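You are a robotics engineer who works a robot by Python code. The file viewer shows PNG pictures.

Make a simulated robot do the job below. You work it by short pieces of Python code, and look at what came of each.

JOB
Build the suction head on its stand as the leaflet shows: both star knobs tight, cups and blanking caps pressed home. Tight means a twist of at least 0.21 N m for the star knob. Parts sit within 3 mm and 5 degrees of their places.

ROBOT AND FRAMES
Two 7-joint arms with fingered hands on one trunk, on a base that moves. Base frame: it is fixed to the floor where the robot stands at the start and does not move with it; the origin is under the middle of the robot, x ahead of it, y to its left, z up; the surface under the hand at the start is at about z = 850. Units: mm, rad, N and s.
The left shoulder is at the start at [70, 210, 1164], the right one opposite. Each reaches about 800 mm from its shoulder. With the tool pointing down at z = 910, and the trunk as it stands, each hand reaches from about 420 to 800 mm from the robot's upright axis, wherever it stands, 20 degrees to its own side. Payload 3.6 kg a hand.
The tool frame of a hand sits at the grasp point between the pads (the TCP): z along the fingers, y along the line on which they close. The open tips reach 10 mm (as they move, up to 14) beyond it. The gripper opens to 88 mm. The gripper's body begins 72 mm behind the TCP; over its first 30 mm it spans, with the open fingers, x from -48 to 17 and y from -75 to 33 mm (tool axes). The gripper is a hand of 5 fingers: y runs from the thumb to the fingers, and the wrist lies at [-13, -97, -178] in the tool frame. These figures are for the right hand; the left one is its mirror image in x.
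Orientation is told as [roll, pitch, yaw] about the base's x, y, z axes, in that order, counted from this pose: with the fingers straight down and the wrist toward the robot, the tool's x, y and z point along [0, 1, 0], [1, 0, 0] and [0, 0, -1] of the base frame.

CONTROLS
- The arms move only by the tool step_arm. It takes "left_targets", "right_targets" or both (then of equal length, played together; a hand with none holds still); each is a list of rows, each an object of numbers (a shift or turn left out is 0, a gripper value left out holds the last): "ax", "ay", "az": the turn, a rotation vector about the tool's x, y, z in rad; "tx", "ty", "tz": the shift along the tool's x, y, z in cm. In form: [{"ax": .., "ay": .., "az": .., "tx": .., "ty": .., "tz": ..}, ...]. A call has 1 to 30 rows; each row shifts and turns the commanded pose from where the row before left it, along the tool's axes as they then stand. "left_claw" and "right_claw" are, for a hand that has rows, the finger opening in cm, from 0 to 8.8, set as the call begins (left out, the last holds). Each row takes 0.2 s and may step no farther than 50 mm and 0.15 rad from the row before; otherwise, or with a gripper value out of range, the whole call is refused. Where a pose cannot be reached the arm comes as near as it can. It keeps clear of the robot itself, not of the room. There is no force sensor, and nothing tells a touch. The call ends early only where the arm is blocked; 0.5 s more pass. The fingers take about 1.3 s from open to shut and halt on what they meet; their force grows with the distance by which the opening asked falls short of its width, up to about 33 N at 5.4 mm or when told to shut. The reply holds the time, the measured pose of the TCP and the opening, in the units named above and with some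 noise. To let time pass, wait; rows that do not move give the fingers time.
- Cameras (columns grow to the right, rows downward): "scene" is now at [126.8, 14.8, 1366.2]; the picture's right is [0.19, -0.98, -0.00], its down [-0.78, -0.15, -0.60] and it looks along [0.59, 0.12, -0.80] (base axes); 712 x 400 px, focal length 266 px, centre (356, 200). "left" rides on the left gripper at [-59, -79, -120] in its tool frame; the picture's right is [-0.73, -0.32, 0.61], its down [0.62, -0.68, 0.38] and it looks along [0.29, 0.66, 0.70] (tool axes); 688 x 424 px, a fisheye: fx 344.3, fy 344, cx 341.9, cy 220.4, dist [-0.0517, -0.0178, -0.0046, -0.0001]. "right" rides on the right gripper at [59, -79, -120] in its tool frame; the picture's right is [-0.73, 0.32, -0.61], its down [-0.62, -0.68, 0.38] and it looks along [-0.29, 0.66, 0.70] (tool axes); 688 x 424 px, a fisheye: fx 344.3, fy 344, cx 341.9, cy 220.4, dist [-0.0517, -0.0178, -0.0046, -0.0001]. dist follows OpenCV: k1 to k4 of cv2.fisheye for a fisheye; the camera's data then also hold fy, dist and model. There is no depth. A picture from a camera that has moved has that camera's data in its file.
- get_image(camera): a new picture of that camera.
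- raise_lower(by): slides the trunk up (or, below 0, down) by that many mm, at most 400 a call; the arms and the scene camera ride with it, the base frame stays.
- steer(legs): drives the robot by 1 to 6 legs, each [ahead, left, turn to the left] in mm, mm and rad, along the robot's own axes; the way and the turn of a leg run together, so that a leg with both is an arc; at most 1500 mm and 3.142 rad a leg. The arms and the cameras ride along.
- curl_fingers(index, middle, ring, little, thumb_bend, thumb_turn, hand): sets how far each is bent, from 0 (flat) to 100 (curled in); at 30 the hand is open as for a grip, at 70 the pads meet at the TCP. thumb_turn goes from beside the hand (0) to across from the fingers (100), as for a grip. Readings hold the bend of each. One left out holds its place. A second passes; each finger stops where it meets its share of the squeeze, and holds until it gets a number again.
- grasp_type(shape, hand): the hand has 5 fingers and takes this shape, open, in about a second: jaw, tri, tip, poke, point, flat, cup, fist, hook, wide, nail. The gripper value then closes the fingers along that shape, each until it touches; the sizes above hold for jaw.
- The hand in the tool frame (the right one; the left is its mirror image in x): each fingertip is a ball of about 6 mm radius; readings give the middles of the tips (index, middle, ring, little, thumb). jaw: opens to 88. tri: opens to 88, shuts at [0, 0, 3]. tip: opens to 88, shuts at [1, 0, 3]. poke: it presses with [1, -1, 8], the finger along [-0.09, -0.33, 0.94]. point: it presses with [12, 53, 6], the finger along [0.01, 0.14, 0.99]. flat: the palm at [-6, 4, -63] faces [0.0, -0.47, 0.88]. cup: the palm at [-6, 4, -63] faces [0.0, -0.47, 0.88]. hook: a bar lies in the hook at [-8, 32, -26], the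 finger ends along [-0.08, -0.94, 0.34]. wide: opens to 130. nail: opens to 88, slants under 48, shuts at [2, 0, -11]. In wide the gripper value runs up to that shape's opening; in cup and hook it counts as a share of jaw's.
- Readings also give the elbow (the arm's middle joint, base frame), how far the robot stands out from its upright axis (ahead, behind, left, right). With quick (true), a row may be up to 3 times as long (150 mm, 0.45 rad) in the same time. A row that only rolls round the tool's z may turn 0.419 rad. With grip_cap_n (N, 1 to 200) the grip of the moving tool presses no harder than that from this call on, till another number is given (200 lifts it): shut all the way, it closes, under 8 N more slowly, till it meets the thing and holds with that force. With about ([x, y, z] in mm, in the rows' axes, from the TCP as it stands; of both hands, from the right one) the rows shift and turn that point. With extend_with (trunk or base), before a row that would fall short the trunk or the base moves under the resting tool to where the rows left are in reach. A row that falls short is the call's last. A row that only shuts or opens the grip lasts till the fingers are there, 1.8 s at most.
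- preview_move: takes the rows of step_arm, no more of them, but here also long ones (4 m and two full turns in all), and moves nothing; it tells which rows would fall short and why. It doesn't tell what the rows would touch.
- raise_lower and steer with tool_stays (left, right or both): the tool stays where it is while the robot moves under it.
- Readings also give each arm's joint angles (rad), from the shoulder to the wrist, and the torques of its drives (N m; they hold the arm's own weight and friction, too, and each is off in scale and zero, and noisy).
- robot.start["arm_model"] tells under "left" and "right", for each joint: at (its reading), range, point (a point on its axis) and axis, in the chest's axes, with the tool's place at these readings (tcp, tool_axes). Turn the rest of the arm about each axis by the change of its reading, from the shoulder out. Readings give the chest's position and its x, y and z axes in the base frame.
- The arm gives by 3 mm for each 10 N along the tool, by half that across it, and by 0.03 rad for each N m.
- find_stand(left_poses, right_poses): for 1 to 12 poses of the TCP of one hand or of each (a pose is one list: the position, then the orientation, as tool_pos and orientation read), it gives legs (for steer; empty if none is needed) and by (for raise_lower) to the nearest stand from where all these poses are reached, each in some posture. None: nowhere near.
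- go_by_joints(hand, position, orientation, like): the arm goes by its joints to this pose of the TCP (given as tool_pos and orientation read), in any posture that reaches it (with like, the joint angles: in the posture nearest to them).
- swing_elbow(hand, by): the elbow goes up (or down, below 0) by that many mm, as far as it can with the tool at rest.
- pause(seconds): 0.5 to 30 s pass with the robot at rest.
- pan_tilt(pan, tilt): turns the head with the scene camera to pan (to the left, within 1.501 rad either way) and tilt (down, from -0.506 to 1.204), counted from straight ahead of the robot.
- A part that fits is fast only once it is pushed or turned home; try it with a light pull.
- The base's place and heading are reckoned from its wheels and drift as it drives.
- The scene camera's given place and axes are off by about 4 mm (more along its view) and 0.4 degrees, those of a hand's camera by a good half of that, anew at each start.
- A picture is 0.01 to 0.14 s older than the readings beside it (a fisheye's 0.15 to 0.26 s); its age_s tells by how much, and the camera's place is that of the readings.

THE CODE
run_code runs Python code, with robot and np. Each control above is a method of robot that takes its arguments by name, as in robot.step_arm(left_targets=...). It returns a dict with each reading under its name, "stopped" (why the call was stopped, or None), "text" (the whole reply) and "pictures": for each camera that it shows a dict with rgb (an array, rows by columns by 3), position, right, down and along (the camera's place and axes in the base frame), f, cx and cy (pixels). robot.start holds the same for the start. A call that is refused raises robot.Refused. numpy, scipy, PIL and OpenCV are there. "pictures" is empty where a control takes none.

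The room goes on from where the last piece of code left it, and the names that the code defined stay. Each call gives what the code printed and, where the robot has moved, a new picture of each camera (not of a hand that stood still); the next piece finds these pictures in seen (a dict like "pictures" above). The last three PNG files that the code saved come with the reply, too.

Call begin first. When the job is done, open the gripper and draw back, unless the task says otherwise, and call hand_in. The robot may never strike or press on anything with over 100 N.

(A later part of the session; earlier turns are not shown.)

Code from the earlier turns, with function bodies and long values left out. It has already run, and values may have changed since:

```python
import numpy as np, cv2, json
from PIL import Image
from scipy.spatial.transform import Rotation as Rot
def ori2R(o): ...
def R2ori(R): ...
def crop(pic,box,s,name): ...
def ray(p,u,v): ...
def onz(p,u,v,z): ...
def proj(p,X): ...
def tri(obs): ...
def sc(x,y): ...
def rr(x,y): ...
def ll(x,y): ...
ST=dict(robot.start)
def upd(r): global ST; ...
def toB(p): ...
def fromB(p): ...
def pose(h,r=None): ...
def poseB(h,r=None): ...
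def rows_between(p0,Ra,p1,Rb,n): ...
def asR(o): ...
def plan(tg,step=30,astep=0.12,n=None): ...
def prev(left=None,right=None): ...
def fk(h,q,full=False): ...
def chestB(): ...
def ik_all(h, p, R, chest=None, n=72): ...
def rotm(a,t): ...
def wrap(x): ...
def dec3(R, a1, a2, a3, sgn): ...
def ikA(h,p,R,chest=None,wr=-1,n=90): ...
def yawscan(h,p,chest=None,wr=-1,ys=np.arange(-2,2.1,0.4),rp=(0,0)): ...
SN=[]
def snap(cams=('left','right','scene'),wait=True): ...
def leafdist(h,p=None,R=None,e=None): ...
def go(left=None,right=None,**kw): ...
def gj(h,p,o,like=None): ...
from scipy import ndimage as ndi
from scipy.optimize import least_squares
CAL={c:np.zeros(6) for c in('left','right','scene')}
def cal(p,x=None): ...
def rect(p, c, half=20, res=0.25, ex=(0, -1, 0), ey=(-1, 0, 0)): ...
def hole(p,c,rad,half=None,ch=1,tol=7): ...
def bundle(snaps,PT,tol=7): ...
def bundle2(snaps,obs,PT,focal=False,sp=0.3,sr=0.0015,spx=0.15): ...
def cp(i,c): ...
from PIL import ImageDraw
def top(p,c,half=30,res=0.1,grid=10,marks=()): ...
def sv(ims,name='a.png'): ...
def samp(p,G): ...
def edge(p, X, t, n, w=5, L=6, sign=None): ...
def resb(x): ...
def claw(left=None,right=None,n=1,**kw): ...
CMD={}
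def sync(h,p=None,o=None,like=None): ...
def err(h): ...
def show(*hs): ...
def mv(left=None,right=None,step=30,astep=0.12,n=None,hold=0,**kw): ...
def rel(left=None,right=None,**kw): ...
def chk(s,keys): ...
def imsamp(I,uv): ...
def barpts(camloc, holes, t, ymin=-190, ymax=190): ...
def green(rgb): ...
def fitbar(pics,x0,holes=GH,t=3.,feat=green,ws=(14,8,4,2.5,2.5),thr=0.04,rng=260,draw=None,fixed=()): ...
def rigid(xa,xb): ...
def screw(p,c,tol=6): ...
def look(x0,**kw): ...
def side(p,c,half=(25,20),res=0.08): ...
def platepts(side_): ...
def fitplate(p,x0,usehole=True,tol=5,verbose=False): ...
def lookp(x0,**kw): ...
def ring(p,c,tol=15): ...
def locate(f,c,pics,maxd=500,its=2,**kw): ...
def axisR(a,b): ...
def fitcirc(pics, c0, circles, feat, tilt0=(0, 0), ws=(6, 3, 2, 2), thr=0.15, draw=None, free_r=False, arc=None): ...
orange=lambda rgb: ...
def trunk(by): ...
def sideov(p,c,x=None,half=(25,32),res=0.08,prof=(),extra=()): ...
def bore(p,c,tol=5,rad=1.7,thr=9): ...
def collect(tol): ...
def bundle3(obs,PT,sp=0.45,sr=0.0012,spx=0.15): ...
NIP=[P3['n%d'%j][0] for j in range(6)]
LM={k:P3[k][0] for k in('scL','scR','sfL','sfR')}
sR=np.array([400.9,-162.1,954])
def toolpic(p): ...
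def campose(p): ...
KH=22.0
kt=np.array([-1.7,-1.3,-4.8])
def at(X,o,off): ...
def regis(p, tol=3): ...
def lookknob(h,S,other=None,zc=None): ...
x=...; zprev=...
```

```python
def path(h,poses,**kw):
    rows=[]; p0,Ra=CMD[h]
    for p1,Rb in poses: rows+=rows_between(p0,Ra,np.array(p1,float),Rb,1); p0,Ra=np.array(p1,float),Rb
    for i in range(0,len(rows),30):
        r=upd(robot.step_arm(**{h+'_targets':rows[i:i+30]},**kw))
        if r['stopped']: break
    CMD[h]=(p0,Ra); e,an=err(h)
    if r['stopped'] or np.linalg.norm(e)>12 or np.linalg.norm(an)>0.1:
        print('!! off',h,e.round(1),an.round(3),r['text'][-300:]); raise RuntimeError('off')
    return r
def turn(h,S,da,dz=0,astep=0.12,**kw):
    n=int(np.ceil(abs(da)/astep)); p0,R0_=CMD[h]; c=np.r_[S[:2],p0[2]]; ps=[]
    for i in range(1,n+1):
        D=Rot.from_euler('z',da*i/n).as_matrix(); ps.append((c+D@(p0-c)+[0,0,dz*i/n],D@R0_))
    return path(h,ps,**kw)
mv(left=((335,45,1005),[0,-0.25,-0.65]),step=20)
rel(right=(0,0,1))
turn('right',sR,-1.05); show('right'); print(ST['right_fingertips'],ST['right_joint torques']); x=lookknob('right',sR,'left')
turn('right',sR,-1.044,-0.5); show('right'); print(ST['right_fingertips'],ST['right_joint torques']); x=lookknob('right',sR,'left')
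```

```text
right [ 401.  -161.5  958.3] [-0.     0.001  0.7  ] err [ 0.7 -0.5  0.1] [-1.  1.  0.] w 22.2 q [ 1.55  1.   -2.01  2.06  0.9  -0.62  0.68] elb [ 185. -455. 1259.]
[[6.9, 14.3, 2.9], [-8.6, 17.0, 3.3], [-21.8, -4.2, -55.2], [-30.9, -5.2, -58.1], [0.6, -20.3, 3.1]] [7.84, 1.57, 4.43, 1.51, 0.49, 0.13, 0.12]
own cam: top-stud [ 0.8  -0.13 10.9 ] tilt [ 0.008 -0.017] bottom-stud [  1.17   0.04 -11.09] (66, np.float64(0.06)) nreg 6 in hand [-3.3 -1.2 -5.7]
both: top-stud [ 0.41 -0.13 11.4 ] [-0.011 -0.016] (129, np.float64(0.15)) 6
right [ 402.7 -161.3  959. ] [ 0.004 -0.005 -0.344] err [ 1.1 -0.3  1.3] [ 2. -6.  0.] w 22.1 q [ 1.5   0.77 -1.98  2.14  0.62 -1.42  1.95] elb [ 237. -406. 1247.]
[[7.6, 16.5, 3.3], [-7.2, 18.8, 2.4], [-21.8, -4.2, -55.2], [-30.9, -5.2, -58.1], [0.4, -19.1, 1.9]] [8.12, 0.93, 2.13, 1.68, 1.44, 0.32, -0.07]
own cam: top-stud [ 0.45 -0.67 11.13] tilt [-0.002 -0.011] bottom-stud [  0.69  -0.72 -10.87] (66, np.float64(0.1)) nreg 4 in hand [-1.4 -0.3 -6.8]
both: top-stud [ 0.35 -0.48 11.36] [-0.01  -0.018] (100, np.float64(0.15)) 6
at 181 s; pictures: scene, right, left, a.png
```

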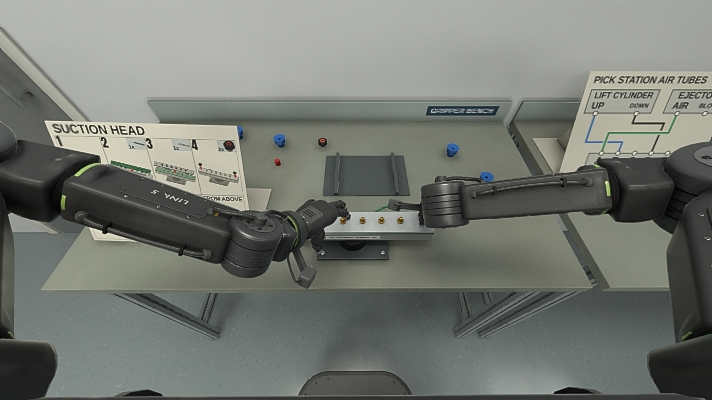

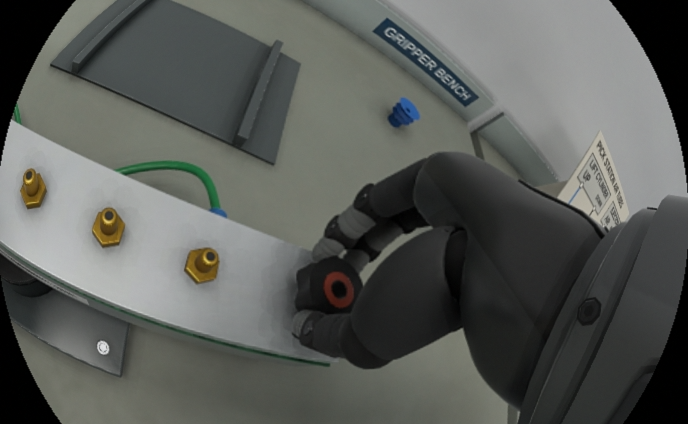

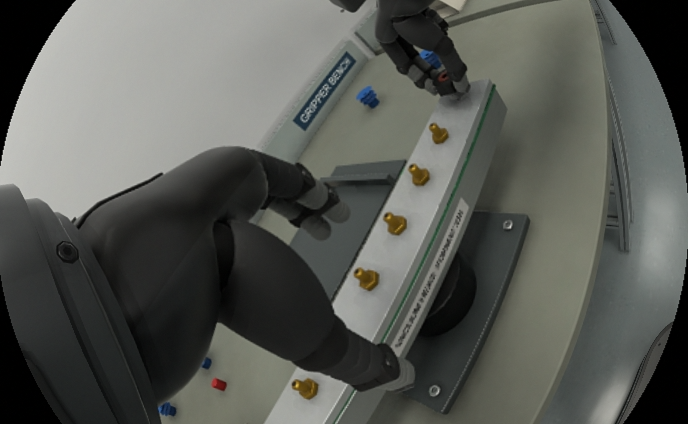

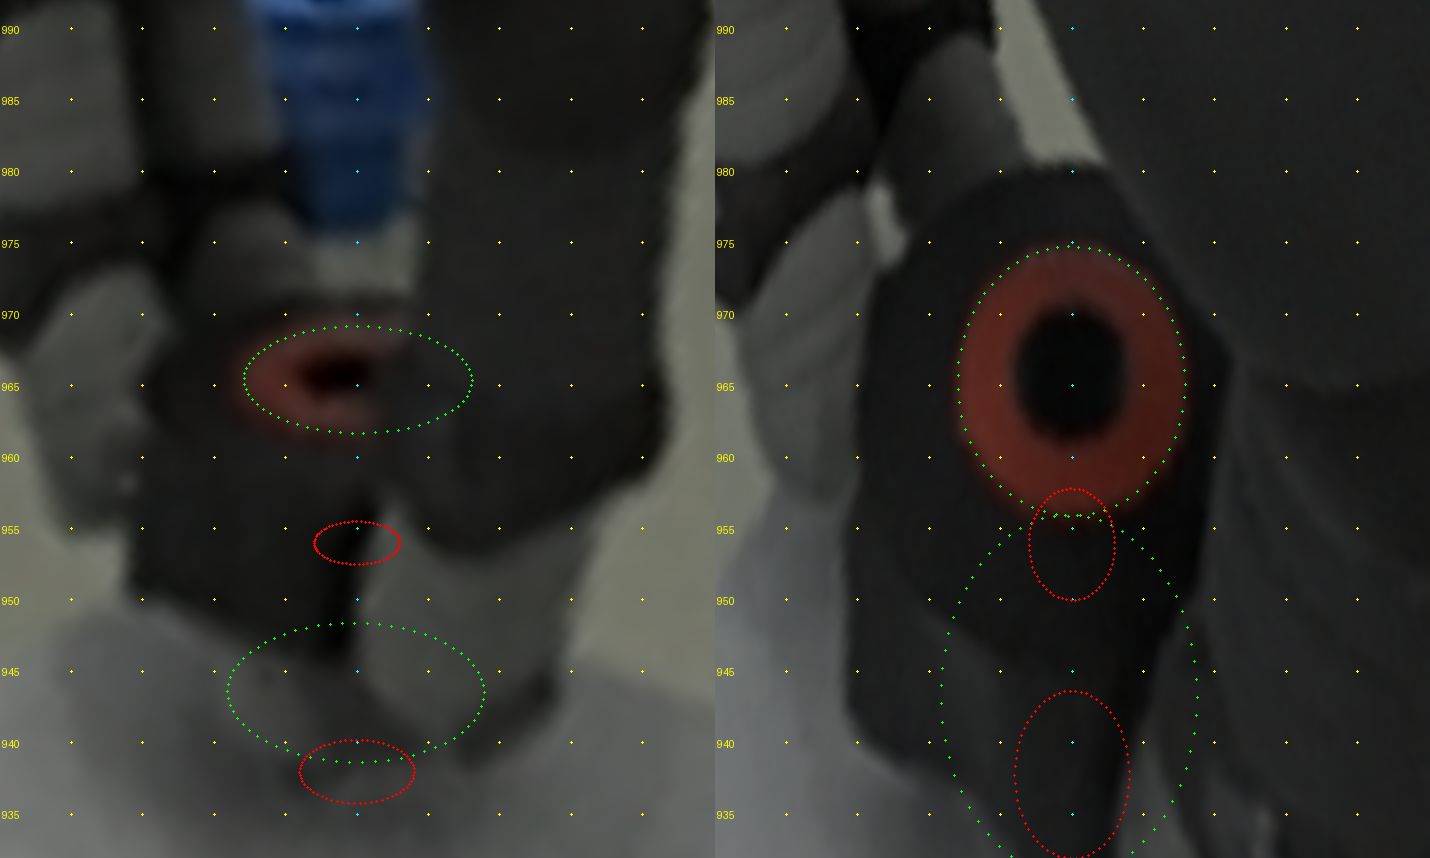

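```python
def lobes(p,S,ztop,draw=None):
    c=np.r_[S[:2],ztop-13.5]; a0=np.arctan2(*(p['position']-c)[1::-1]); A=a0+np.linspace(-1.4,1.4,113); r=np.arange(10,22,0.1)
    G=c+r[None,:,None]*np.stack([np.cos(A),np.sin(A),0*A],1)[:,None]; v=samp(p,G).mean(2)
    g=ndi.gaussian_filter1d(v,4,axis=1,order=1); i=g.argmax(1); rr_=r[i]; ok=(g.max(1)>0.35*np.percentile(g.max(1),75))&(rr_>12)&(rr_<18.5)
    def res(x): return (x[0]+x[1]*np.cos(6*(A-x[2]))+x[3]*np.cos(A-a0)+x[4]*np.sin(A-a0)-rr_)[ok]
    best=min((least_squares(lambda x:np.r_[res(x),(x[1]-1)*3,x[3]*1,x[4]*2],[15,1,ph,0,0],loss='cauchy',f_scale=0.3) for ph in np.arange(0,1.04,0.18)),key=lambda o:o.cost+(100 if o.x[1]<0 else 0))
    x=best.x; flat=(x[2]+np.pi/6)%(np.pi/3)
    if draw:
        im=Image.fromarray(top(p,c,25,0.08,grid=0)); d=ImageDraw.Draw(im)
        for a,q,k in zip(A,rr_,ok):
            m=x[0]+x[1]*np.cos(6*(a-x[2]))+x[3]*np.cos(a-a0)+x[4]*np.sin(a-a0)
            for qq,col in((q,'yellow' if k else 'red'),(m,'lime')): u,v_=(25-qq*np.sin(a))/0.08,(25-qq*np.cos(a))/0.08; d.ellipse([u-1,v_-1,u+1,v_+1],fill=col)
        im.save(draw)
    return flat,x.round(2),int(ok.sum()),np.median(abs(best.fun)).round(2)
claw(right=48); s=snap(('right',)); print(lobes(regis(s['right']),sR,965.3,'a.png'),-0.344%(np.pi/3))
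turn('right',sR,2.094,astep=0.15); show('right')
x=lookknob('right',sR,'left'); print(lobes(regis(SN[-1]['right']),sR,965.3,'b.png'))
```

```text
(np.float64(0.6053730295248393), array([16.32,  1.33,  0.08, -2.83, -0.55]), 113, np.float64(0.3)) 0.7031975511965977
right [ 398.4 -161.7  957. ] [-0.003 -0.003  1.748] err [-1.2  0.4 -0.7] [ 3. -2. -2.] w 48.5 q [ 1.4   0.87 -1.82  1.63  2.1  -0.9  -1.3 ] elb [ 213. -428. 1243.]
own cam: top-stud [ 0.25  0.85 10.74] tilt [ 0.022 -0.02 ] bottom-stud [  0.69   1.33 -11.25] (66, np.float64(0.09)) nreg 1 in hand [-2.9 -0.7 -7.9]
both: top-stud [-0.08  0.27 11.52] [ 0.001 -0.022] (97, np.float64(0.15)) 6
(np.float64(0.48926463168232215), array([16.2 ,  1.34, -0.03, -2.51,  0.32]), 106, np.float64(0.27))
at 188 s; pictures: scene, right, a.png, b.png
```

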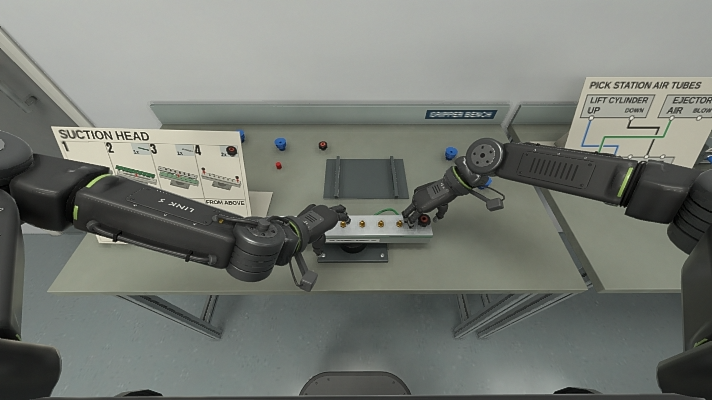

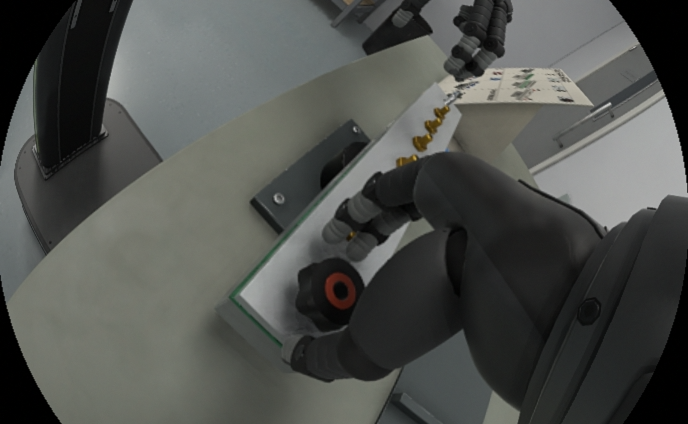

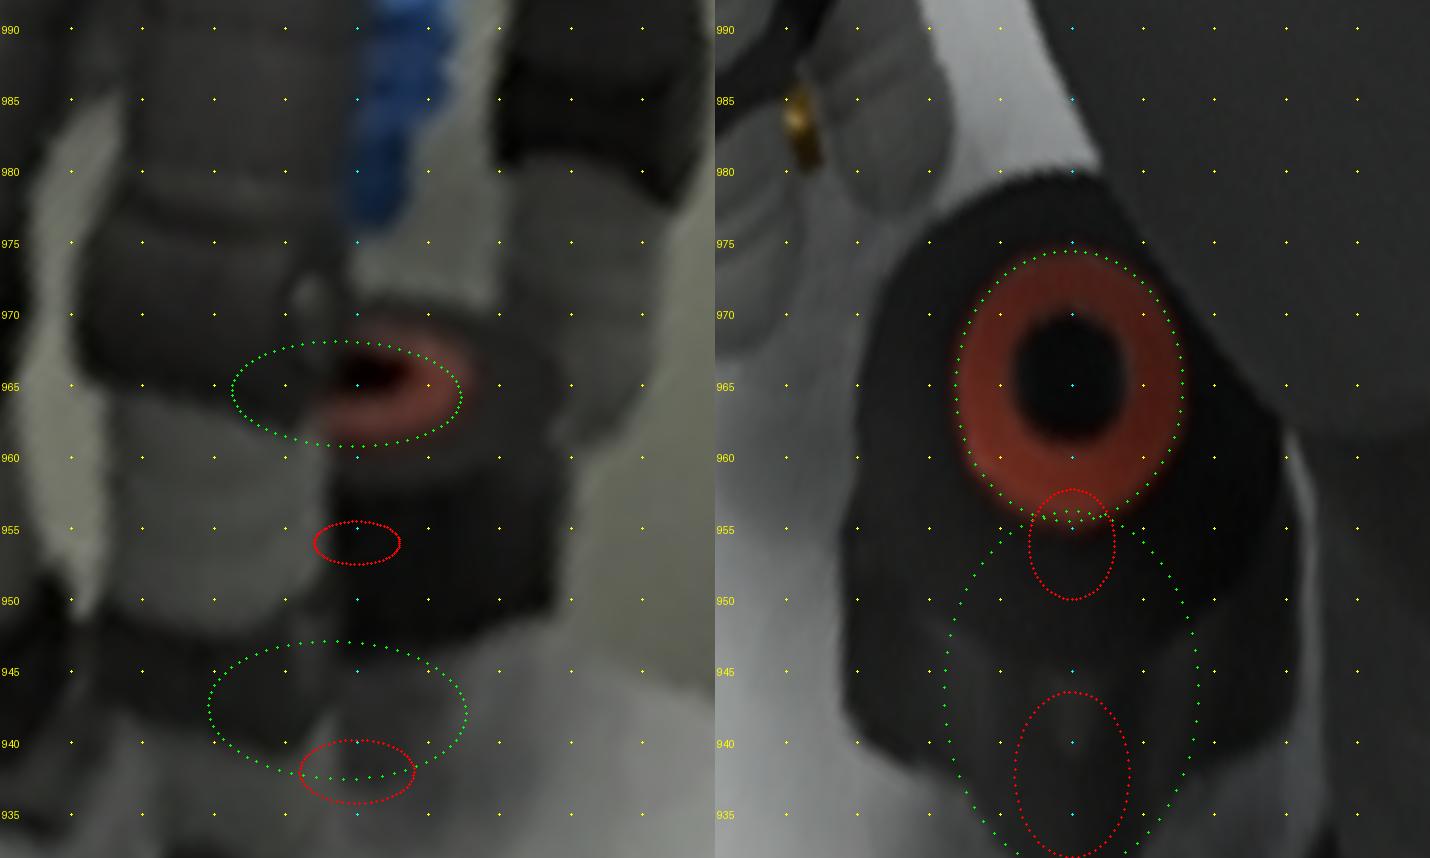

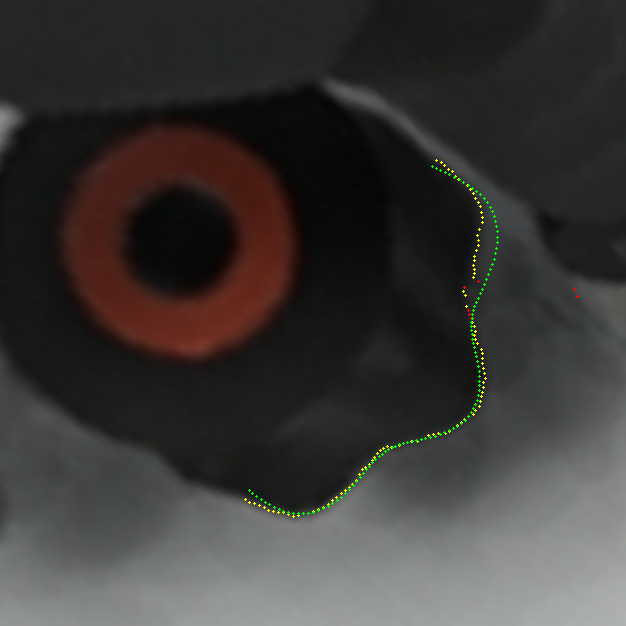

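```python
import inspect
def lobes(p,S,ztop,draw=None):
    c=np.r_[S[:2],ztop-11]; a0=np.arctan2(*(p['position']-c)[1::-1]); A=a0+np.linspace(-1.3,1.3,105); r=np.arange(10,22,0.1)
    G=c+r[None,:,None]*np.stack([np.cos(A),np.sin(A),0*A],1)[:,None]; v=np.log(samp(p,G).mean(2)+10)
    g=ndi.gaussian_filter1d(v,4,axis=1,order=1); i=g.argmax(1); rr_=r[i]; ok=(g.max(1)>0.35*np.percentile(g.max(1),75))&(rr_>11.5)&(rr_<18.5)
    def res(x): return (x[0]+x[1]*np.cos(6*(A-x[2]))+x[3]*np.cos(A-a0)+x[4]*np.sin(A-a0)-rr_)[ok]
    best=min((least_squares(lambda x:np.r_[res(x),(x[1]-1.3)*3,x[3]*1,x[4]*2],[15,1,ph,0,0],loss='cauchy',f_scale=0.3) for ph in np.arange(0,1.04,0.18)),key=lambda o:o.cost+(100 if o.x[1]<0 else 0))
    x=best.x; return (x[2]+np.pi/6)%(np.pi/3),x.round(2),int(ok.sum()),np.median(abs(best.fun)).round(2)
def yawof(h): return R2ori(CMD[h][1])[2]
def knobstate(h,S,zguess):
    s=snap((h,),wait=False); p=regis(s[h]); x,q=fitcirc([p],np.r_[S[:2],zguess],[(8.1,0,1)],orange)
    o,d=ray(p,*proj(p,x[:3])); t=((S[:2]-o[:2])@d[:2])/(d[:2]@d[:2]); z=o[2]+t*d[2]
    return z,lobes(p,S,z),p
def wrap6(a): return (a+np.pi/6)%(np.pi/3)-np.pi/6
kg=np.array([-0.8,-1.5,-3.0])
def stroke(h,S,ztop,flat,ystart,cap=15,da=-2.094,op=44):
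    y0=ystart+wrap6(flat-ystart)
    off=kg*[1 if h=='right' else -1,1,1]
    p1,R1=at(np.r_[S[:2],ztop],[0,0,y0],off)
    if abs(y0-yawof(h))>0.3: turn(h,S,y0-yawof(h),dz=p1[2]-CMD[h][0][2],astep=0.15)
    mv(**{h:(p1,R1)}); claw(**{h:0},grip_cap_n=cap); w0=ST[h+'_width']
    turn(h,S,da,dz=-0.45*abs(da)/2.094); e,an=err(h); w1=ST[h+'_width']; tq=np.array(ST[h+'_joint torques']); ft=np.array(ST[h+'_fingertips'])[[0,1,4],:2]
    claw(**{h:op}); upd(robot.pause(seconds=0.5)); e2,an2=err(h); dq=tq-np.array(ST[h+'_joint torques'])
    z,lb,p=knobstate(h,S,ztop-0.5)
    print('yaw %.2f->%.2f w %.1f->%.1f ztop %.2f slip %.2f'%(y0,y0+da,w0,w1,z,wrap6(lb[0]-flat-da)),lb[2:],'err',e.round(1),(an*1e3).round(0),'rel',(an2*1e3).round(0),'dtq',dq.round(2),'tips',ft.ravel())
    return z,lb[0]
claw(right=44)
z,lb,p=knobstate('right',sR,965.3); print(z,lb); fl=0.55; z=965.3
for i in range(3): z,fl=stroke('right',sR,z,fl,1.9)
show('right')
```

```text
965.6836129538401 (np.float64(0.54157362467607), array([13.59,  1.44,  0.02,  1.9 , -0.97]), 105, np.float64(0.19))
yaw 1.60->-0.50 w 23.5->21.5 ztop 965.80 slip 0.02 (102, np.float64(0.12)) err [0.6 2.3 1.4] [11. -3. -2.] rel [ 4.  3. -2.] dtq [-1.07  0.78 -2.06  1.16  1.01 -0.78 -0.15] tips [  6.9  14.3  -8.3  16.3   0.6 -20.7]
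yaw 1.62->-0.47 w 23.9->22.3 ztop 965.40 slip 0.10 (89, np.float64(0.14)) err [ 1.4 -0.4  1.5] [ 1. -9. -1.] rel [ 0. -1. -2.] dtq [-0.28 -0.51 -0.46  0.69  0.51  0.04 -0.01] tips [  7.5  14.4  -7.9  15.7  -0.1 -21.6]
yaw 1.72->-0.37 w 24.2->22.8 ztop 964.83 slip -0.05 (100, np.float64(0.13)) err [ 0.6 -0.7  2.3] [ 3. -2. -5.] rel [-1.  4. -5.] dtq [ 1.19 -1.2   0.97  0.55 -0.03  0.4   0.14] tips [  7.2  15.7  -6.6  17.6   0.7 -21.2]
right [ 403.1 -162.2  963.7] [-0.002  0.003 -0.374] err [ 0.5 -0.3  1.8] [-1.  4. -5.] w 44.1 q [ 1.47  0.74 -1.99  2.1   0.61 -1.41  1.98] elb [ 241. -398. 1259.]
at 224 s; pictures: scene, right
```

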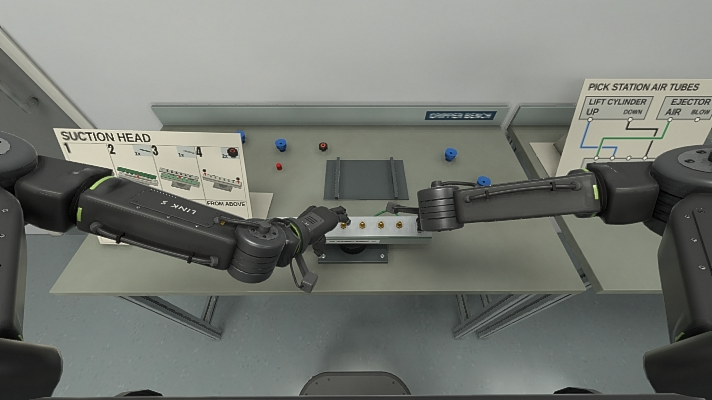

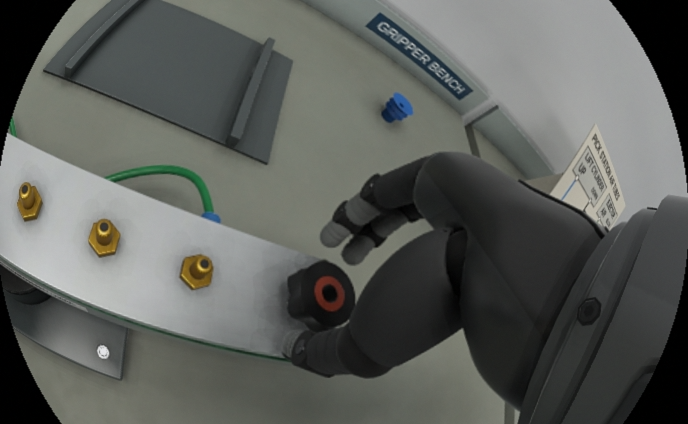

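```python
def run(h,S,z,fl,n,ends,ystart,cap=15):
    for i in range(n):
        y0=ystart+wrap6(fl-ystart)
        ye=max(ends,key=lambda e:abs(wrap6(e-fl)))
        f0=fl; z,fl=stroke(h,S,z,fl,ystart,cap=cap,da=ye-y0)
        if abs(wrap6(fl-ye))>0.2: print('slipped / stalled'); break
    return z,fl
z,fl=run('right',sR,z,fl,6,(-0.4,0.0),1.75)
```

```text
yaw 1.68->0.00 w 24.1->22.9 ztop 964.39 slip 0.07 (84, np.float64(0.14)) err [ 2.2 -0.6  2.3] [-0. -6. -9.] rel [-3. -3. -8.] dtq [ 0.83 -2.59  0.89  1.59  0.09  0.83  0.19] tips [  7.1  14.7  -6.9  15.1  -1.  -22.1]
yaw 2.16->-0.40 w 23.0->21.7 ztop 964.08 slip -0.00 (90, np.float64(0.14)) err [ 1.7 -2.   3.2] [ 5. -6. -3.] rel [ 2.  0. -6.] dtq [ 0.31 -2.92  1.27  0.89 -0.19  1.27  0.12] tips [  6.8  14.5  -7.9  13.9  -0.9 -22.5]
yaw 1.69->0.00 w 24.3->21.7 ztop 963.57 slip 0.05 (85, np.float64(0.13)) err [ 2.3 -0.2  2.5] [ 1. -4. -1.] rel [-3.  0. -2.] dtq [ 1.56 -1.43  1.61 -0.03 -0.52  0.59  0.19] tips [  7.3  14.1  -8.2  14.7  -1.2 -22.5]
yaw 2.14->-0.40 w 25.3->22.5 ztop 963.32 slip 0.08 (85, np.float64(0.25)) err [-0.4  0.2  3.1] [ 1.  5. -3.] rel [ 1.  4. -4.] dtq [ 1.56 -1.57  1.7  -0.82 -0.68  1.11  0.3 ] tips [  6.3  16.   -8.1  17.4  -1.2 -21.3]
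yaw 1.77->0.00 w 22.3->19.0 ztop 962.73 slip 0.07 (86, np.float64(0.12)) err [ 3.  -2.7  3.5] [-2. -3. -6.] rel [-3.  0. -6.] dtq [ 1.37 -4.92  2.72  2.06 -0.51  2.01  0.49] tips [  7.3  13.6  -8.1  13.   -2.2 -22.5]
yaw 2.17->-0.40 w 24.5->20.4 ztop 962.56 slip 0.20 (84, np.float64(0.19)) err [ 1.7 -1.8  4.5] [ 2.  5. -8.] rel [-1.  4. -8.] dtq [ 2.15 -3.82  3.07 -0.04 -1.24  1.96  0.42] tips [  6.7  14.8  -7.   13.9  -7.1 -22. ]
at 296 s; pictures: scene, right
```

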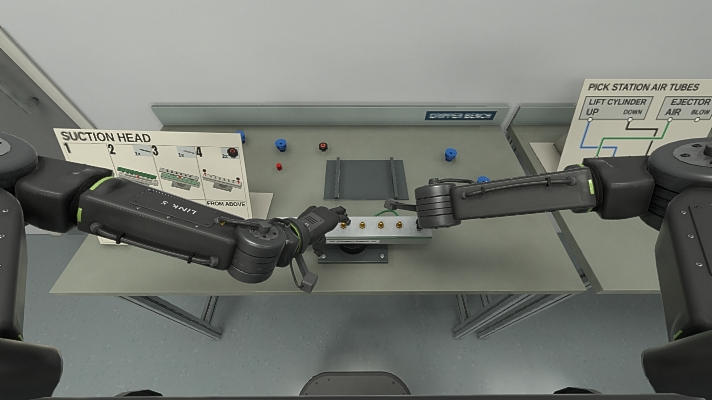

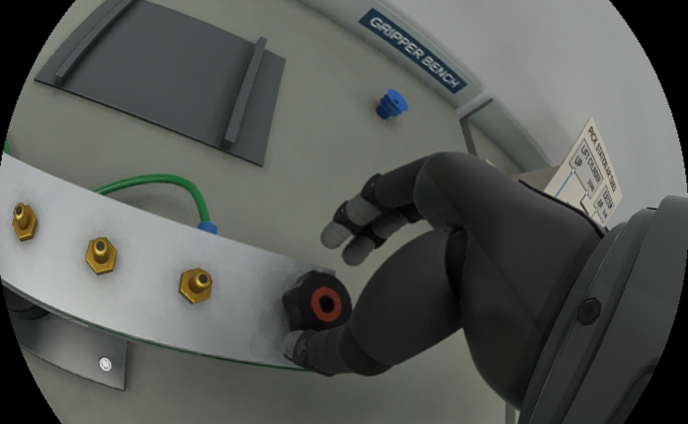

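```python
def rebase(h,s=None):
    s=s or snap((h,)); P,R=campose(s[h]); P2,R2=poseB(h)
    CMD[h]=(0.75*P+0.25*P2,(Rot.from_matrix(np.array([R,R2])).mean()).as_matrix())
def stroke(h,S,ztop,flat,ystart,cap=15,da=-2.094,op=44):
    y0=ystart+wrap6(flat-ystart)
    off=kg*[1 if h=='right' else -1,1,1]
    p1,R1=at(np.r_[S[:2],ztop],[0,0,y0],off)
    if abs(y0-yawof(h))>0.3: turn(h,S,y0-yawof(h),dz=p1[2]-CMD[h][0][2],astep=0.15)
    rebase(h); mv(**{h:(p1,R1)}); claw(**{h:0},grip_cap_n=cap); w0=ST[h+'_width']; f0=np.array(ST[h+'_fingertips'])[[0,1,4],:2]
    turn(h,S,da,dz=-0.2*abs(da)); e,an=err(h); w1=ST[h+'_width']; tq=np.array(ST[h+'_joint torques']); ft=np.array(ST[h+'_fingertips'])[[0,1,4],:2]
    global GRIPPIC; GRIPPIC=snap((h,),wait=False)[h]
    claw(**{h:op}); upd(robot.pause(seconds=0.5)); e2,an2=err(h); dq=tq-np.array(ST[h+'_joint torques'])
    z,lb,p=knobstate(h,S,ztop-0.5); rebase(h,SN[-1])
    print('yaw %.2f->%.2f w %.1f->%.1f ztop %.2f slip %.2f'%(y0,y0+da,w0,w1,z,wrap6(lb[0]-flat-da)),lb[2:],'err',e.round(1),(an*1e3).round(0),'rel',(an2*1e3).round(0),'dtq',dq.round(2),'tips',f0.ravel(),ft.ravel())
    return z,lb[0]
rebase('right'); mv(right=at(np.r_[sR[:2],z],[0,0,-0.3],kg))
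z,fl=run('right',sR,z,fl,3,(-0.3,0.1),1.7)
```

```text
yaw 1.89->0.10 w 23.8->21.9 ztop 961.91 slip 0.07 (82, np.float64(0.22)) err [ 2.3 -0.8 -1.7] [-2. -5.  3.] rel [-3. -3.  3.] dtq [-0.27 -0.55  1.03  0.4  -0.03  0.01  0.04] tips [  7.2  15.4  -7.8  16.2   0.3 -21.8] [  7.2  15.4  -6.3  16.1   0.3 -21.8]
yaw 1.22->-0.30 w 23.8->23.1 ztop 961.78 slip 0.01 (89, np.float64(0.17)) err [ 1.  -0.4 -0.6] [ 5.  0. -4.] rel [ 5. 10. -2.] dtq [ 1.1  -2.43  1.08  1.06  0.07  0.77  0.12] tips [  6.9  14.6  -7.6  15.6  -1.1 -22.4] [  8.   15.7  -9.2  16.6   0.  -20.6]
yaw 1.80->0.10 w 24.3->20.8 ztop 961.41 slip 0.05 (83, np.float64(0.23)) err [1.4 0.8 0.4] [-3. -1.  3.] rel [-3.  1.  3.] dtq [-2.32  0.45 -0.93  0.33  0.47 -0.28  0.08] tips [  8.8  14.6  -7.8  15.1  -0.3 -23.3] [  6.5  13.3  -8.   16.1  -1.9 -22.1]
at 334 s; pictures: scene, right
```

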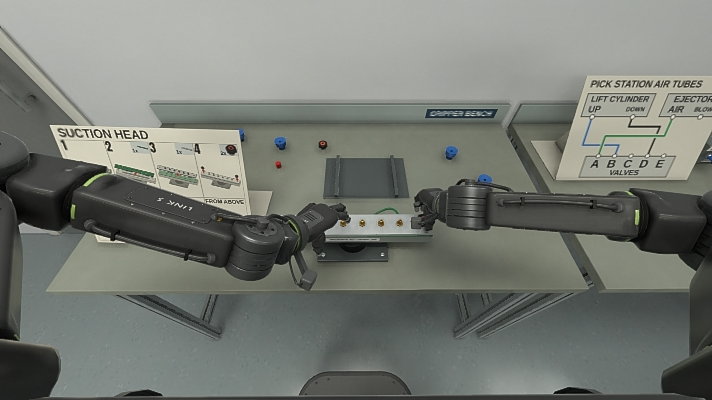

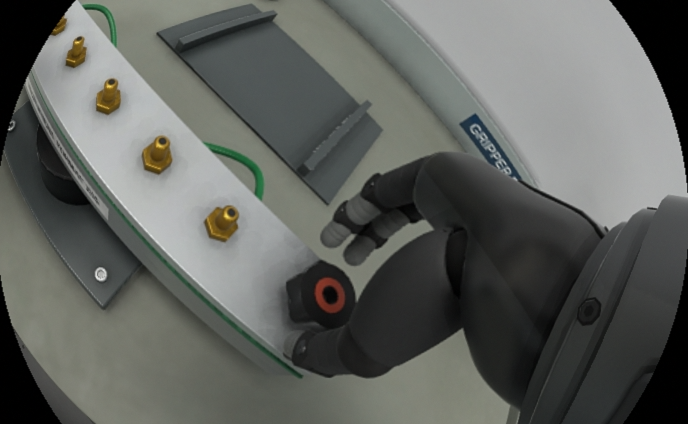

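```python
z,fl=run('right',sR,z,fl,4,(-0.3,0.1),1.7)
```

```text
yaw 1.20->-0.30 w 25.1->23.8 ztop 961.50 slip 0.21 (91, np.float64(0.27)) err [0.4 4.4 1.3] [-1. -2. 10.] rel [ 1. -1.  1.] dtq [-0.57  0.37 -0.66  0.3   0.54 -0.78  0.15] tips [  8.   15.3  -6.3  18.5  -0.4 -23.1] [  8.   15.3  -9.5  17.5  -1.2 -20. ]
slipped / stalled
at 344 s; pictures: scene, right
```

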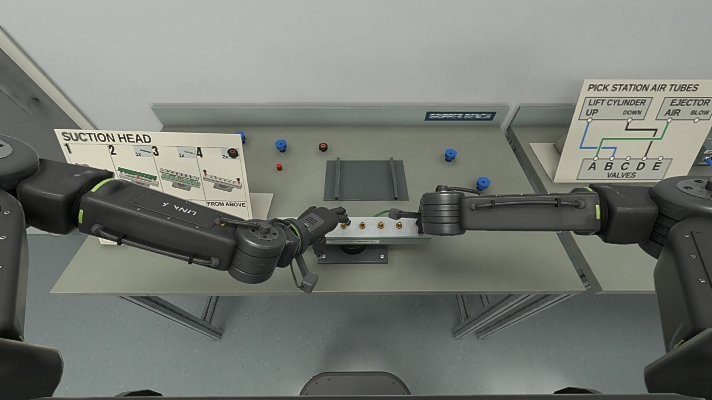

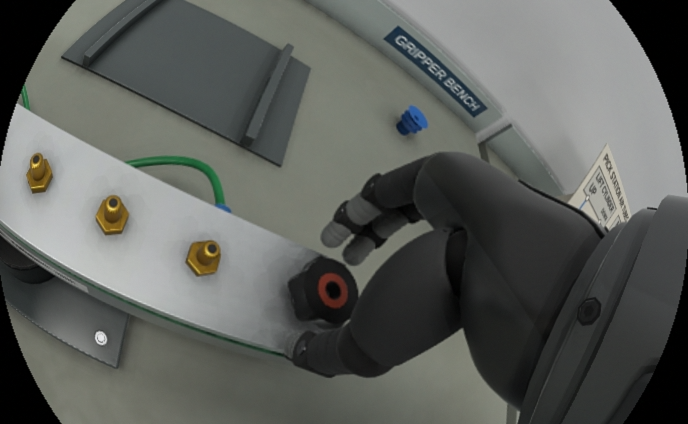

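```python
def tighten(h,S,z,fl,ystart,cap=22,n=6,d=-0.1):
    y0=ystart+wrap6(fl-ystart); off=kg*[1 if h=='right' else -1,1,1]; p1,R1=at(np.r_[S[:2],z],[0,0,y0],off)
    if abs(y0-yawof(h))>0.3: turn(h,S,y0-yawof(h),dz=p1[2]-CMD[h][0][2],astep=0.15)
    rebase(h); mv(**{h:(p1,R1)}); z0,lb0,_=knobstate(h,S,z); claw(**{h:0},grip_cap_n=cap)
    def rd(tag):
        s=snap((h,)); P,R=campose(s[h]); e,an=err(h); ac=Rot.from_matrix(R@CMD[h][1].T).as_rotvec()
        print(tag,'yaw %.2f'%yawof(h),'windup tool %.1f cam %.1f'%(an[2]*1e3,ac[2]*1e3),'e',e.round(1),'w',ST[h+'_width'],'tq',np.array(ST[h+'_joint torques'])[4:],'lobe %.2f'%lobes(regis(s[h]),S,z)[0],np.array(ST[h+'_fingertips'])[[0,1,4],:2].ravel())
    rd('grip')
    for i in range(n): turn(h,S,d); rd(i)
    claw(**{h:44}); rd('free'); z1,lb,p=knobstate(h,S,z); rebase(h,SN[-1]); print('lobes %.2f -> %.2f, z %.2f -> %.2f'%(lb0[0],lb[0],z0,z1)); return z1,lb[0]
z,fl=tighten('right',sR,z,fl,0.9)
```

```text
grip yaw 0.95 windup tool -0.8 cam 1.7 e [ 1.7 -1.1 -0.2] w 21.2 tq [-0.01  0.57  0.03] lobe 0.99 [  8.1  15.3  -7.8  16.3  -1.6 -21.8]
0 yaw 0.85 windup tool 5.2 cam 5.2 e [ 1.8 -1.1 -0.2] w 18.7 tq [-0.1   0.51  0.05] lobe 0.99 [  8.8  15.4  -6.4  16.   -1.4 -22.6]
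1 yaw 0.75 windup tool 11.2 cam 9.1 e [ 1.1 -0.4 -0.2] w 19.0 tq [-0.33  0.14  0.11] lobe 0.99 [  7.2  14.3  -6.4  16.   -1.5 -22.1]
2 yaw 0.65 windup tool 10.2 cam 12.2 e [-0.2  1.5 -1.5] w 19.6 tq [-0.54 -0.28  0.12] lobe 0.92 [  6.4  14.1  -9.1  15.3  -0.7 -21.3]
3 yaw 0.55 windup tool 8.2 cam 7.1 e [ 0.1  1.7 -1.3] w 19.5 tq [-0.89 -0.23  0.13] lobe 0.81 [  6.4  14.1  -9.1  15.3   0.  -21.1]
4 yaw 0.45 windup tool 9.2 cam 8.0 e [-0.2  1.9 -0.7] w 19.5 tq [-1.07 -0.54  0.14] lobe 0.72 [  6.4  14.1  -9.1  15.3  -1.8 -21. ]
5 yaw 0.35 windup tool 10.2 cam 9.8 e [-0.1  3.6 -0.8] w 19.3 tq [-1.1  -0.78  0.1 ] lobe 0.70 [  6.9  13.2  -9.1  15.3  -2.7 -21. ]
free yaw 0.35 windup tool 1.2 cam 1.7 e [ 0.4 -0.8  1.9] w 44.3 tq [-0.38  0.3   0.01] lobe 0.70 [  7.8  29.3  -6.7  28.   -0.4 -28.3]
lobes 0.97 -> 0.70, z 961.02 -> 961.26
at 360 s; pictures: scene, right
```

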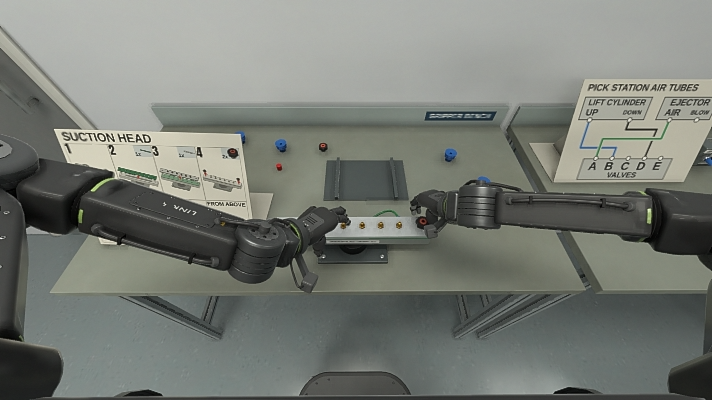

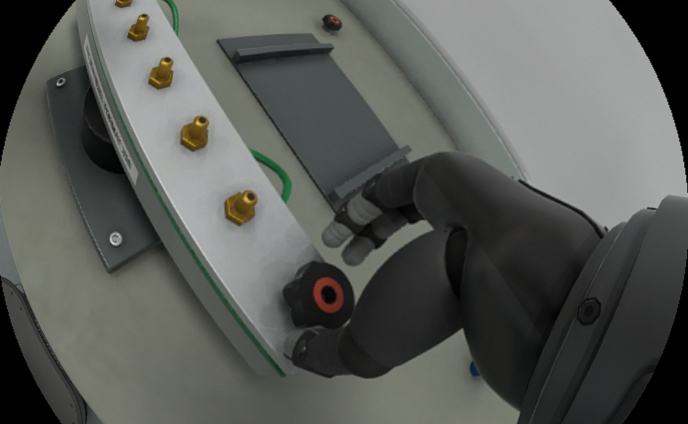

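```python
def twist(h,dq,q=None):
    q=ST[h+'_joint angles'] if q is None else q
    P,Rt,pts,axs=fk(h,q,True); J=np.vstack([np.cross(axs,(P-pts)/1000).T,axs.T]); A=J.T
    w=1/np.array([.7,.7,.5,.5,.12,.12,.03]); pr=np.diag(1/np.array([30,30,30,.08,.08,2]))
    x=np.linalg.lstsq(np.vstack([A*w[:,None],pr]),np.r_[dq*w,np.zeros(6)],rcond=None)[0]
    cov=np.linalg.inv((A*w[:,None]).T@(A*w[:,None])+pr@pr); return x,np.sqrt(cov[5,5])
def tighten(h,S,z,fl,ystart,cap=22,n=6,d=-0.1):
    y0=ystart+wrap6(fl-ystart); off=kg*[1 if h=='right' else -1,1,1]; p1,R1=at(np.r_[S[:2],z],[0,0,y0],off)
    if abs(y0-yawof(h))>0.3: turn(h,S,y0-yawof(h),dz=p1[2]-CMD[h][0][2],astep=0.15)
    rebase(h); mv(**{h:(p1,R1)}); z0,lb0,_=knobstate(h,S,z); claw(**{h:0},grip_cap_n=cap); T=[]
    def rd(tag):
        s=snap((h,)); P,R=campose(s[h]); e,an=err(h); ac=Rot.from_matrix(R@CMD[h][1].T).as_rotvec(); T.append(np.array(ST[h+'_joint torques']))
        print(tag,'yaw %.2f'%yawof(h),'windup tool %.1f cam %.1f'%(an[2]*1e3,ac[2]*1e3),'e',e.round(1),'w',ST[h+'_width'],'tq',T[-1][4:],'lobe %.2f'%lobes(regis(s[h]),S,z)[0],np.array(ST[h+'_fingertips'])[[0,1,4],:2].ravel())
    rd('grip')
    for i in range(n): turn(h,S,d); rd(i)
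    claw(**{h:44}); rd('free'); print('wrench',twist(h,T[-2]-T[-1]))
    z1,lb,p=knobstate(h,S,z); rebase(h,SN[-1]); print('lobes %.2f -> %.2f, z %.2f -> %.2f'%(lb0[0],lb[0],z0,z1)); return z1,lb[0]
print(twist('right',np.array([0,0,0,0,-0.72,-1.08,0.09])))
z,fl=tighten('right',sR,z,fl,0.8,cap=28,n=6)
```

```text
(array([ 1.652, -3.234,  1.015, -0.082, -0.079, -0.301]), np.float64(0.060276180354868404))
grip yaw 0.70 windup tool 4.2 cam 5.4 e [ 0.9 -1.6 -2.3] w 20.5 tq [0.14 0.41 0.13] lobe 0.71 [  7.6  15.9  -7.3  15.7  -1.1 -20.9]
0 yaw 0.60 windup tool -2.8 cam 0.0 e [ 1.6 -3.1 -2. ] w 18.8 tq [0.69 1.72 0.23] lobe 0.72 [  9.9  15.2  -5.5  15.5   0.5 -20.4]
1 yaw 0.50 windup tool 2.2 cam 4.3 e [ 1.7 -3.1 -1.2] w 18.9 tq [0.37 1.39 0.3 ] lobe 0.70 [  6.8  15.4  -4.1  16.4  -2.9 -21.2]
2 yaw 0.40 windup tool 13.2 cam 14.2 e [ 0.8 -2.6 -1.6] w 19.6 tq [0.23 0.77 0.33] lobe 0.63 [  6.8  15.4  -6.8  15.9  -2.5 -21.1]
3 yaw 0.30 windup tool 10.2 cam 11.2 e [-0.3 -0.3 -1.7] w 19.8 tq [-0.31 -0.49  0.18] lobe 0.56 [  7.2  14.7  -7.5  15.7   1.4 -20.6]
4 yaw 0.20 windup tool 13.2 cam 12.4 e [ 0.8  0.8 -2.6] w 19.5 tq [-0.48 -1.12  0.09] lobe 0.54 [  7.7  14.5  -7.5  15.7   0.7 -20.4]
5 yaw 0.10 windup tool 14.2 cam 14.4 e [ 1.2  0.7 -2.7] w 18.5 tq [-0.48 -1.27  0.08] lobe 0.52 [  7.6  13.9  -5.9  17.6  -1.8 -21.1]
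free yaw 0.10 windup tool 6.2 cam 6.6 e [ 0.3 -1.1 -1.5] w 44.3 tq [-0.46  0.17  0.01] lobe 0.57 [  6.5  28.5  -6.9  28.2  -0.2 -29.1]
wrench (array([-0.706, -6.027,  0.849, -0.017, -0.008, -0.331]), np.float64(0.05961251073268378))
lobes 0.71 -> 0.57, z 961.05 -> 961.26
at 375 s; pictures: scene, right
```

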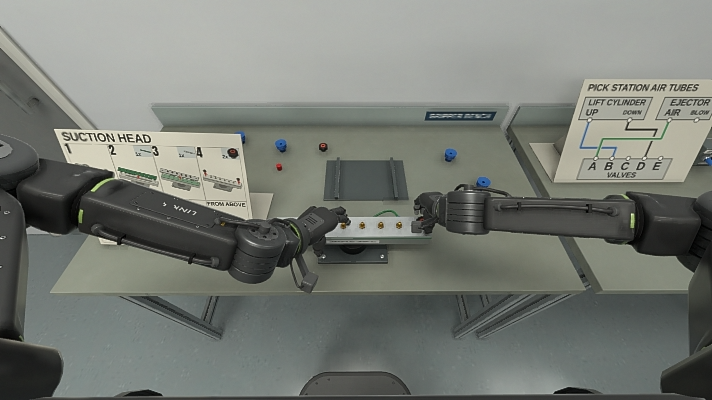

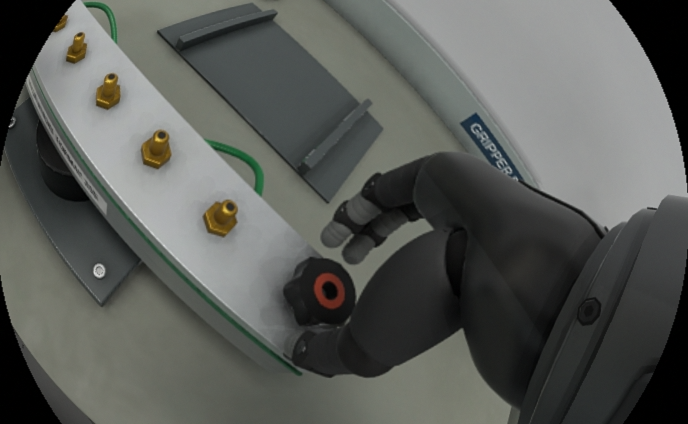

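```python
z,fl=tighten('right',sR,z,fl,0.8,cap=200,n=6)
```

```text
grip yaw 0.57 windup tool -2.4 cam -3.0 e [-1.1 -1.9 -1.3] w 19.8 tq [-0.6   0.46  0.04] lobe 0.57 [  6.6  17.7  -8.2  17.4  -1.5 -18.2]
0 yaw 0.47 windup tool 4.6 cam 4.4 e [-0.9  0.1 -2. ] w 19.1 tq [-1.    0.13  0.1 ] lobe 0.57 [  4.1  16.6  -9.2  16.6  -4.  -19.5]
1 yaw 0.37 windup tool 2.6 cam 3.8 e [-0.4 -0.9 -1.2] w 18.1 tq [-0.77  0.54  0.16] lobe 0.56 [  8.6  14.4  -6.1  17.   -4.  -19.5]
2 yaw 0.27 windup tool 12.6 cam 13.3 e [ 1.5 -2.7 -1.3] w 19.2 tq [-0.4   0.69  0.43] lobe 0.33 [  2.4  17.1  -4.4  15.8   3.  -21.2]
3 yaw 0.17 windup tool 14.6 cam 17.1 e [ 1.  -1.5 -1.3] w 19.4 tq [-0.86 -0.06  0.46] lobe 0.30 [  3.3  17.8  -7.1  15.8  -0.5 -20.1]
4 yaw 0.07 windup tool 1.6 cam 4.1 e [-0.4 -3.6 -1.3] w 16.7 tq [-0.81  1.49  0.42] lobe 0.23 [ 10.5  14.7  -6.3  15.7  -0.2 -20.1]
5 yaw -0.03 windup tool 10.6 cam 7.6 e [ 0.6 -2.5 -0.8] w 16.9 tq [-0.96  1.05  0.44] lobe 0.22 [ 10.4  14.8  -6.3  15.7  -3.3 -20.1]
free yaw -0.03 windup tool -1.4 cam -0.9 e [ 0.5 -0.3 -1.3] w 44.7 tq [-0.51  0.06  0.01] lobe 0.22 [  7.9  28.9  -6.9  28.    0.5 -29.2]
wrench (array([ 3.105,  5.413,  1.485,  0.014,  0.002, -0.271]), np.float64(0.059191601707250685))
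lobes 0.57 -> 0.22, z 961.11 -> 961.38
at 389 s; pictures: scene, right
```

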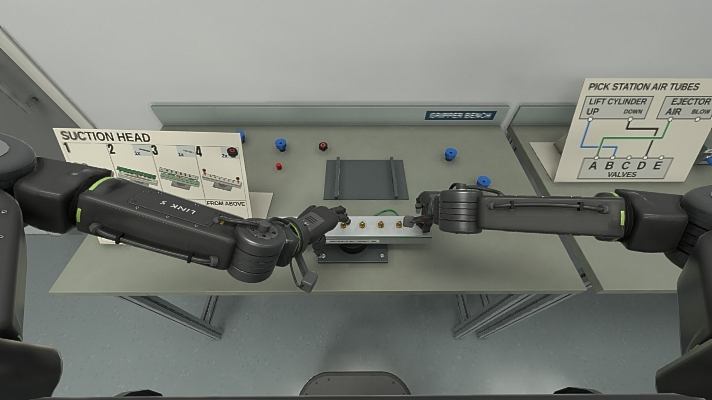

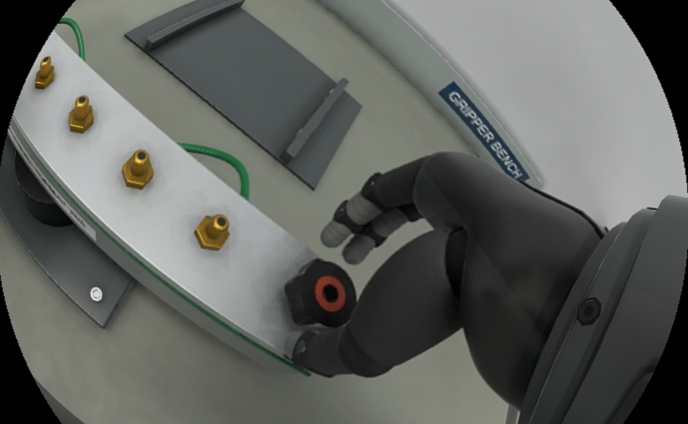

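```python
rel(right=(0,0,45),step=12); rebase('right')
mv(right=((420,-230,1060),[0,0,0]),step=25)
s=snap(('left',)); sv([side(regis(s['left']),sR-[0,0,6],half=(25,22),res=0.06)],'b.png')
allp=[cp(i,c) for i in range(51) for c in('left','right') if c in SN[i]]
def blob(p,c,kind,tol=25):
    uv=proj(p,c)
    if not(15<uv[0]<p['rgb'].shape[1]-15 and 15<uv[1]<p['rgb'].shape[0]-15) or (p['cam']!='scene' and np.hypot(uv[0]-p['cx'],uv[1]-p['cy'])>320): return None
    f=p['rgb'].astype(float); m=(f[...,2]-f[...,0]>35) if kind=='blue' else (f[...,0]-np.maximum(f[...,1],f[...,2])>30)
    lab,n=ndi.label(m); best=None; dist=np.linalg.norm(p['position']-c); sc_=p['f']/dist
    for i in range(1,n+1):
        mm=ndi.binary_fill_holes(lab==i); yy,xx=np.nonzero(mm); d=np.hypot(xx.mean()-uv[0],yy.mean()-uv[1])/sc_; a=len(xx)/sc_**2
        if d<tol and a>(650 if kind=='blue' else 150) and (best is None or d<best[0]): best=(d,xx.mean(),yy.mean(),a)
    if best is None: return None
    o,d=ray(p,best[1],best[2]); return o+d*dist,best[3]
K1=locate(ring,(770,110,872),allp,maxd=400)
PARTS={}
for k,c,kind in[('cupA',(770,257,870),'blue'),('cupD',(825,425,870),'blue'),('cupB',(722,-322,870),'blue'),('cupC',(595,-393,870),'blue'),('cap1',(680,252,860),'red'),('cap2',(705,455,860),'red')]:
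    try: print(k,end=' '); PARTS[k]=locate(lambda p,c: blob(p,c,kind),c,allp,maxd=800,its=2)
    except Exception as e: print(e)
```

```text
loc [770.27 110.63 872.46] 10 err 0.68 r 8.65
cupA loc [769.39 254.73 876.28] 26 err 0.38 r 1009.04
cupD loc [810.56 408.23 874.93] 10 err 0.45 r 1001.24
cupB loc [ 717.88 -320.06  879.  ] 18 err 0.82 r 1070.39
cupC loc [ 593.37 -394.32  875.44] 10 err 1.1 r 1091.76
cap1 loc [678.89 249.92 861.18] 31 err 0.51 r 341.5
cap2 loc [696.75 440.6  863.65] 2 err 0.0 r 302.92
at 393 s; pictures: scene, right, b.png
```

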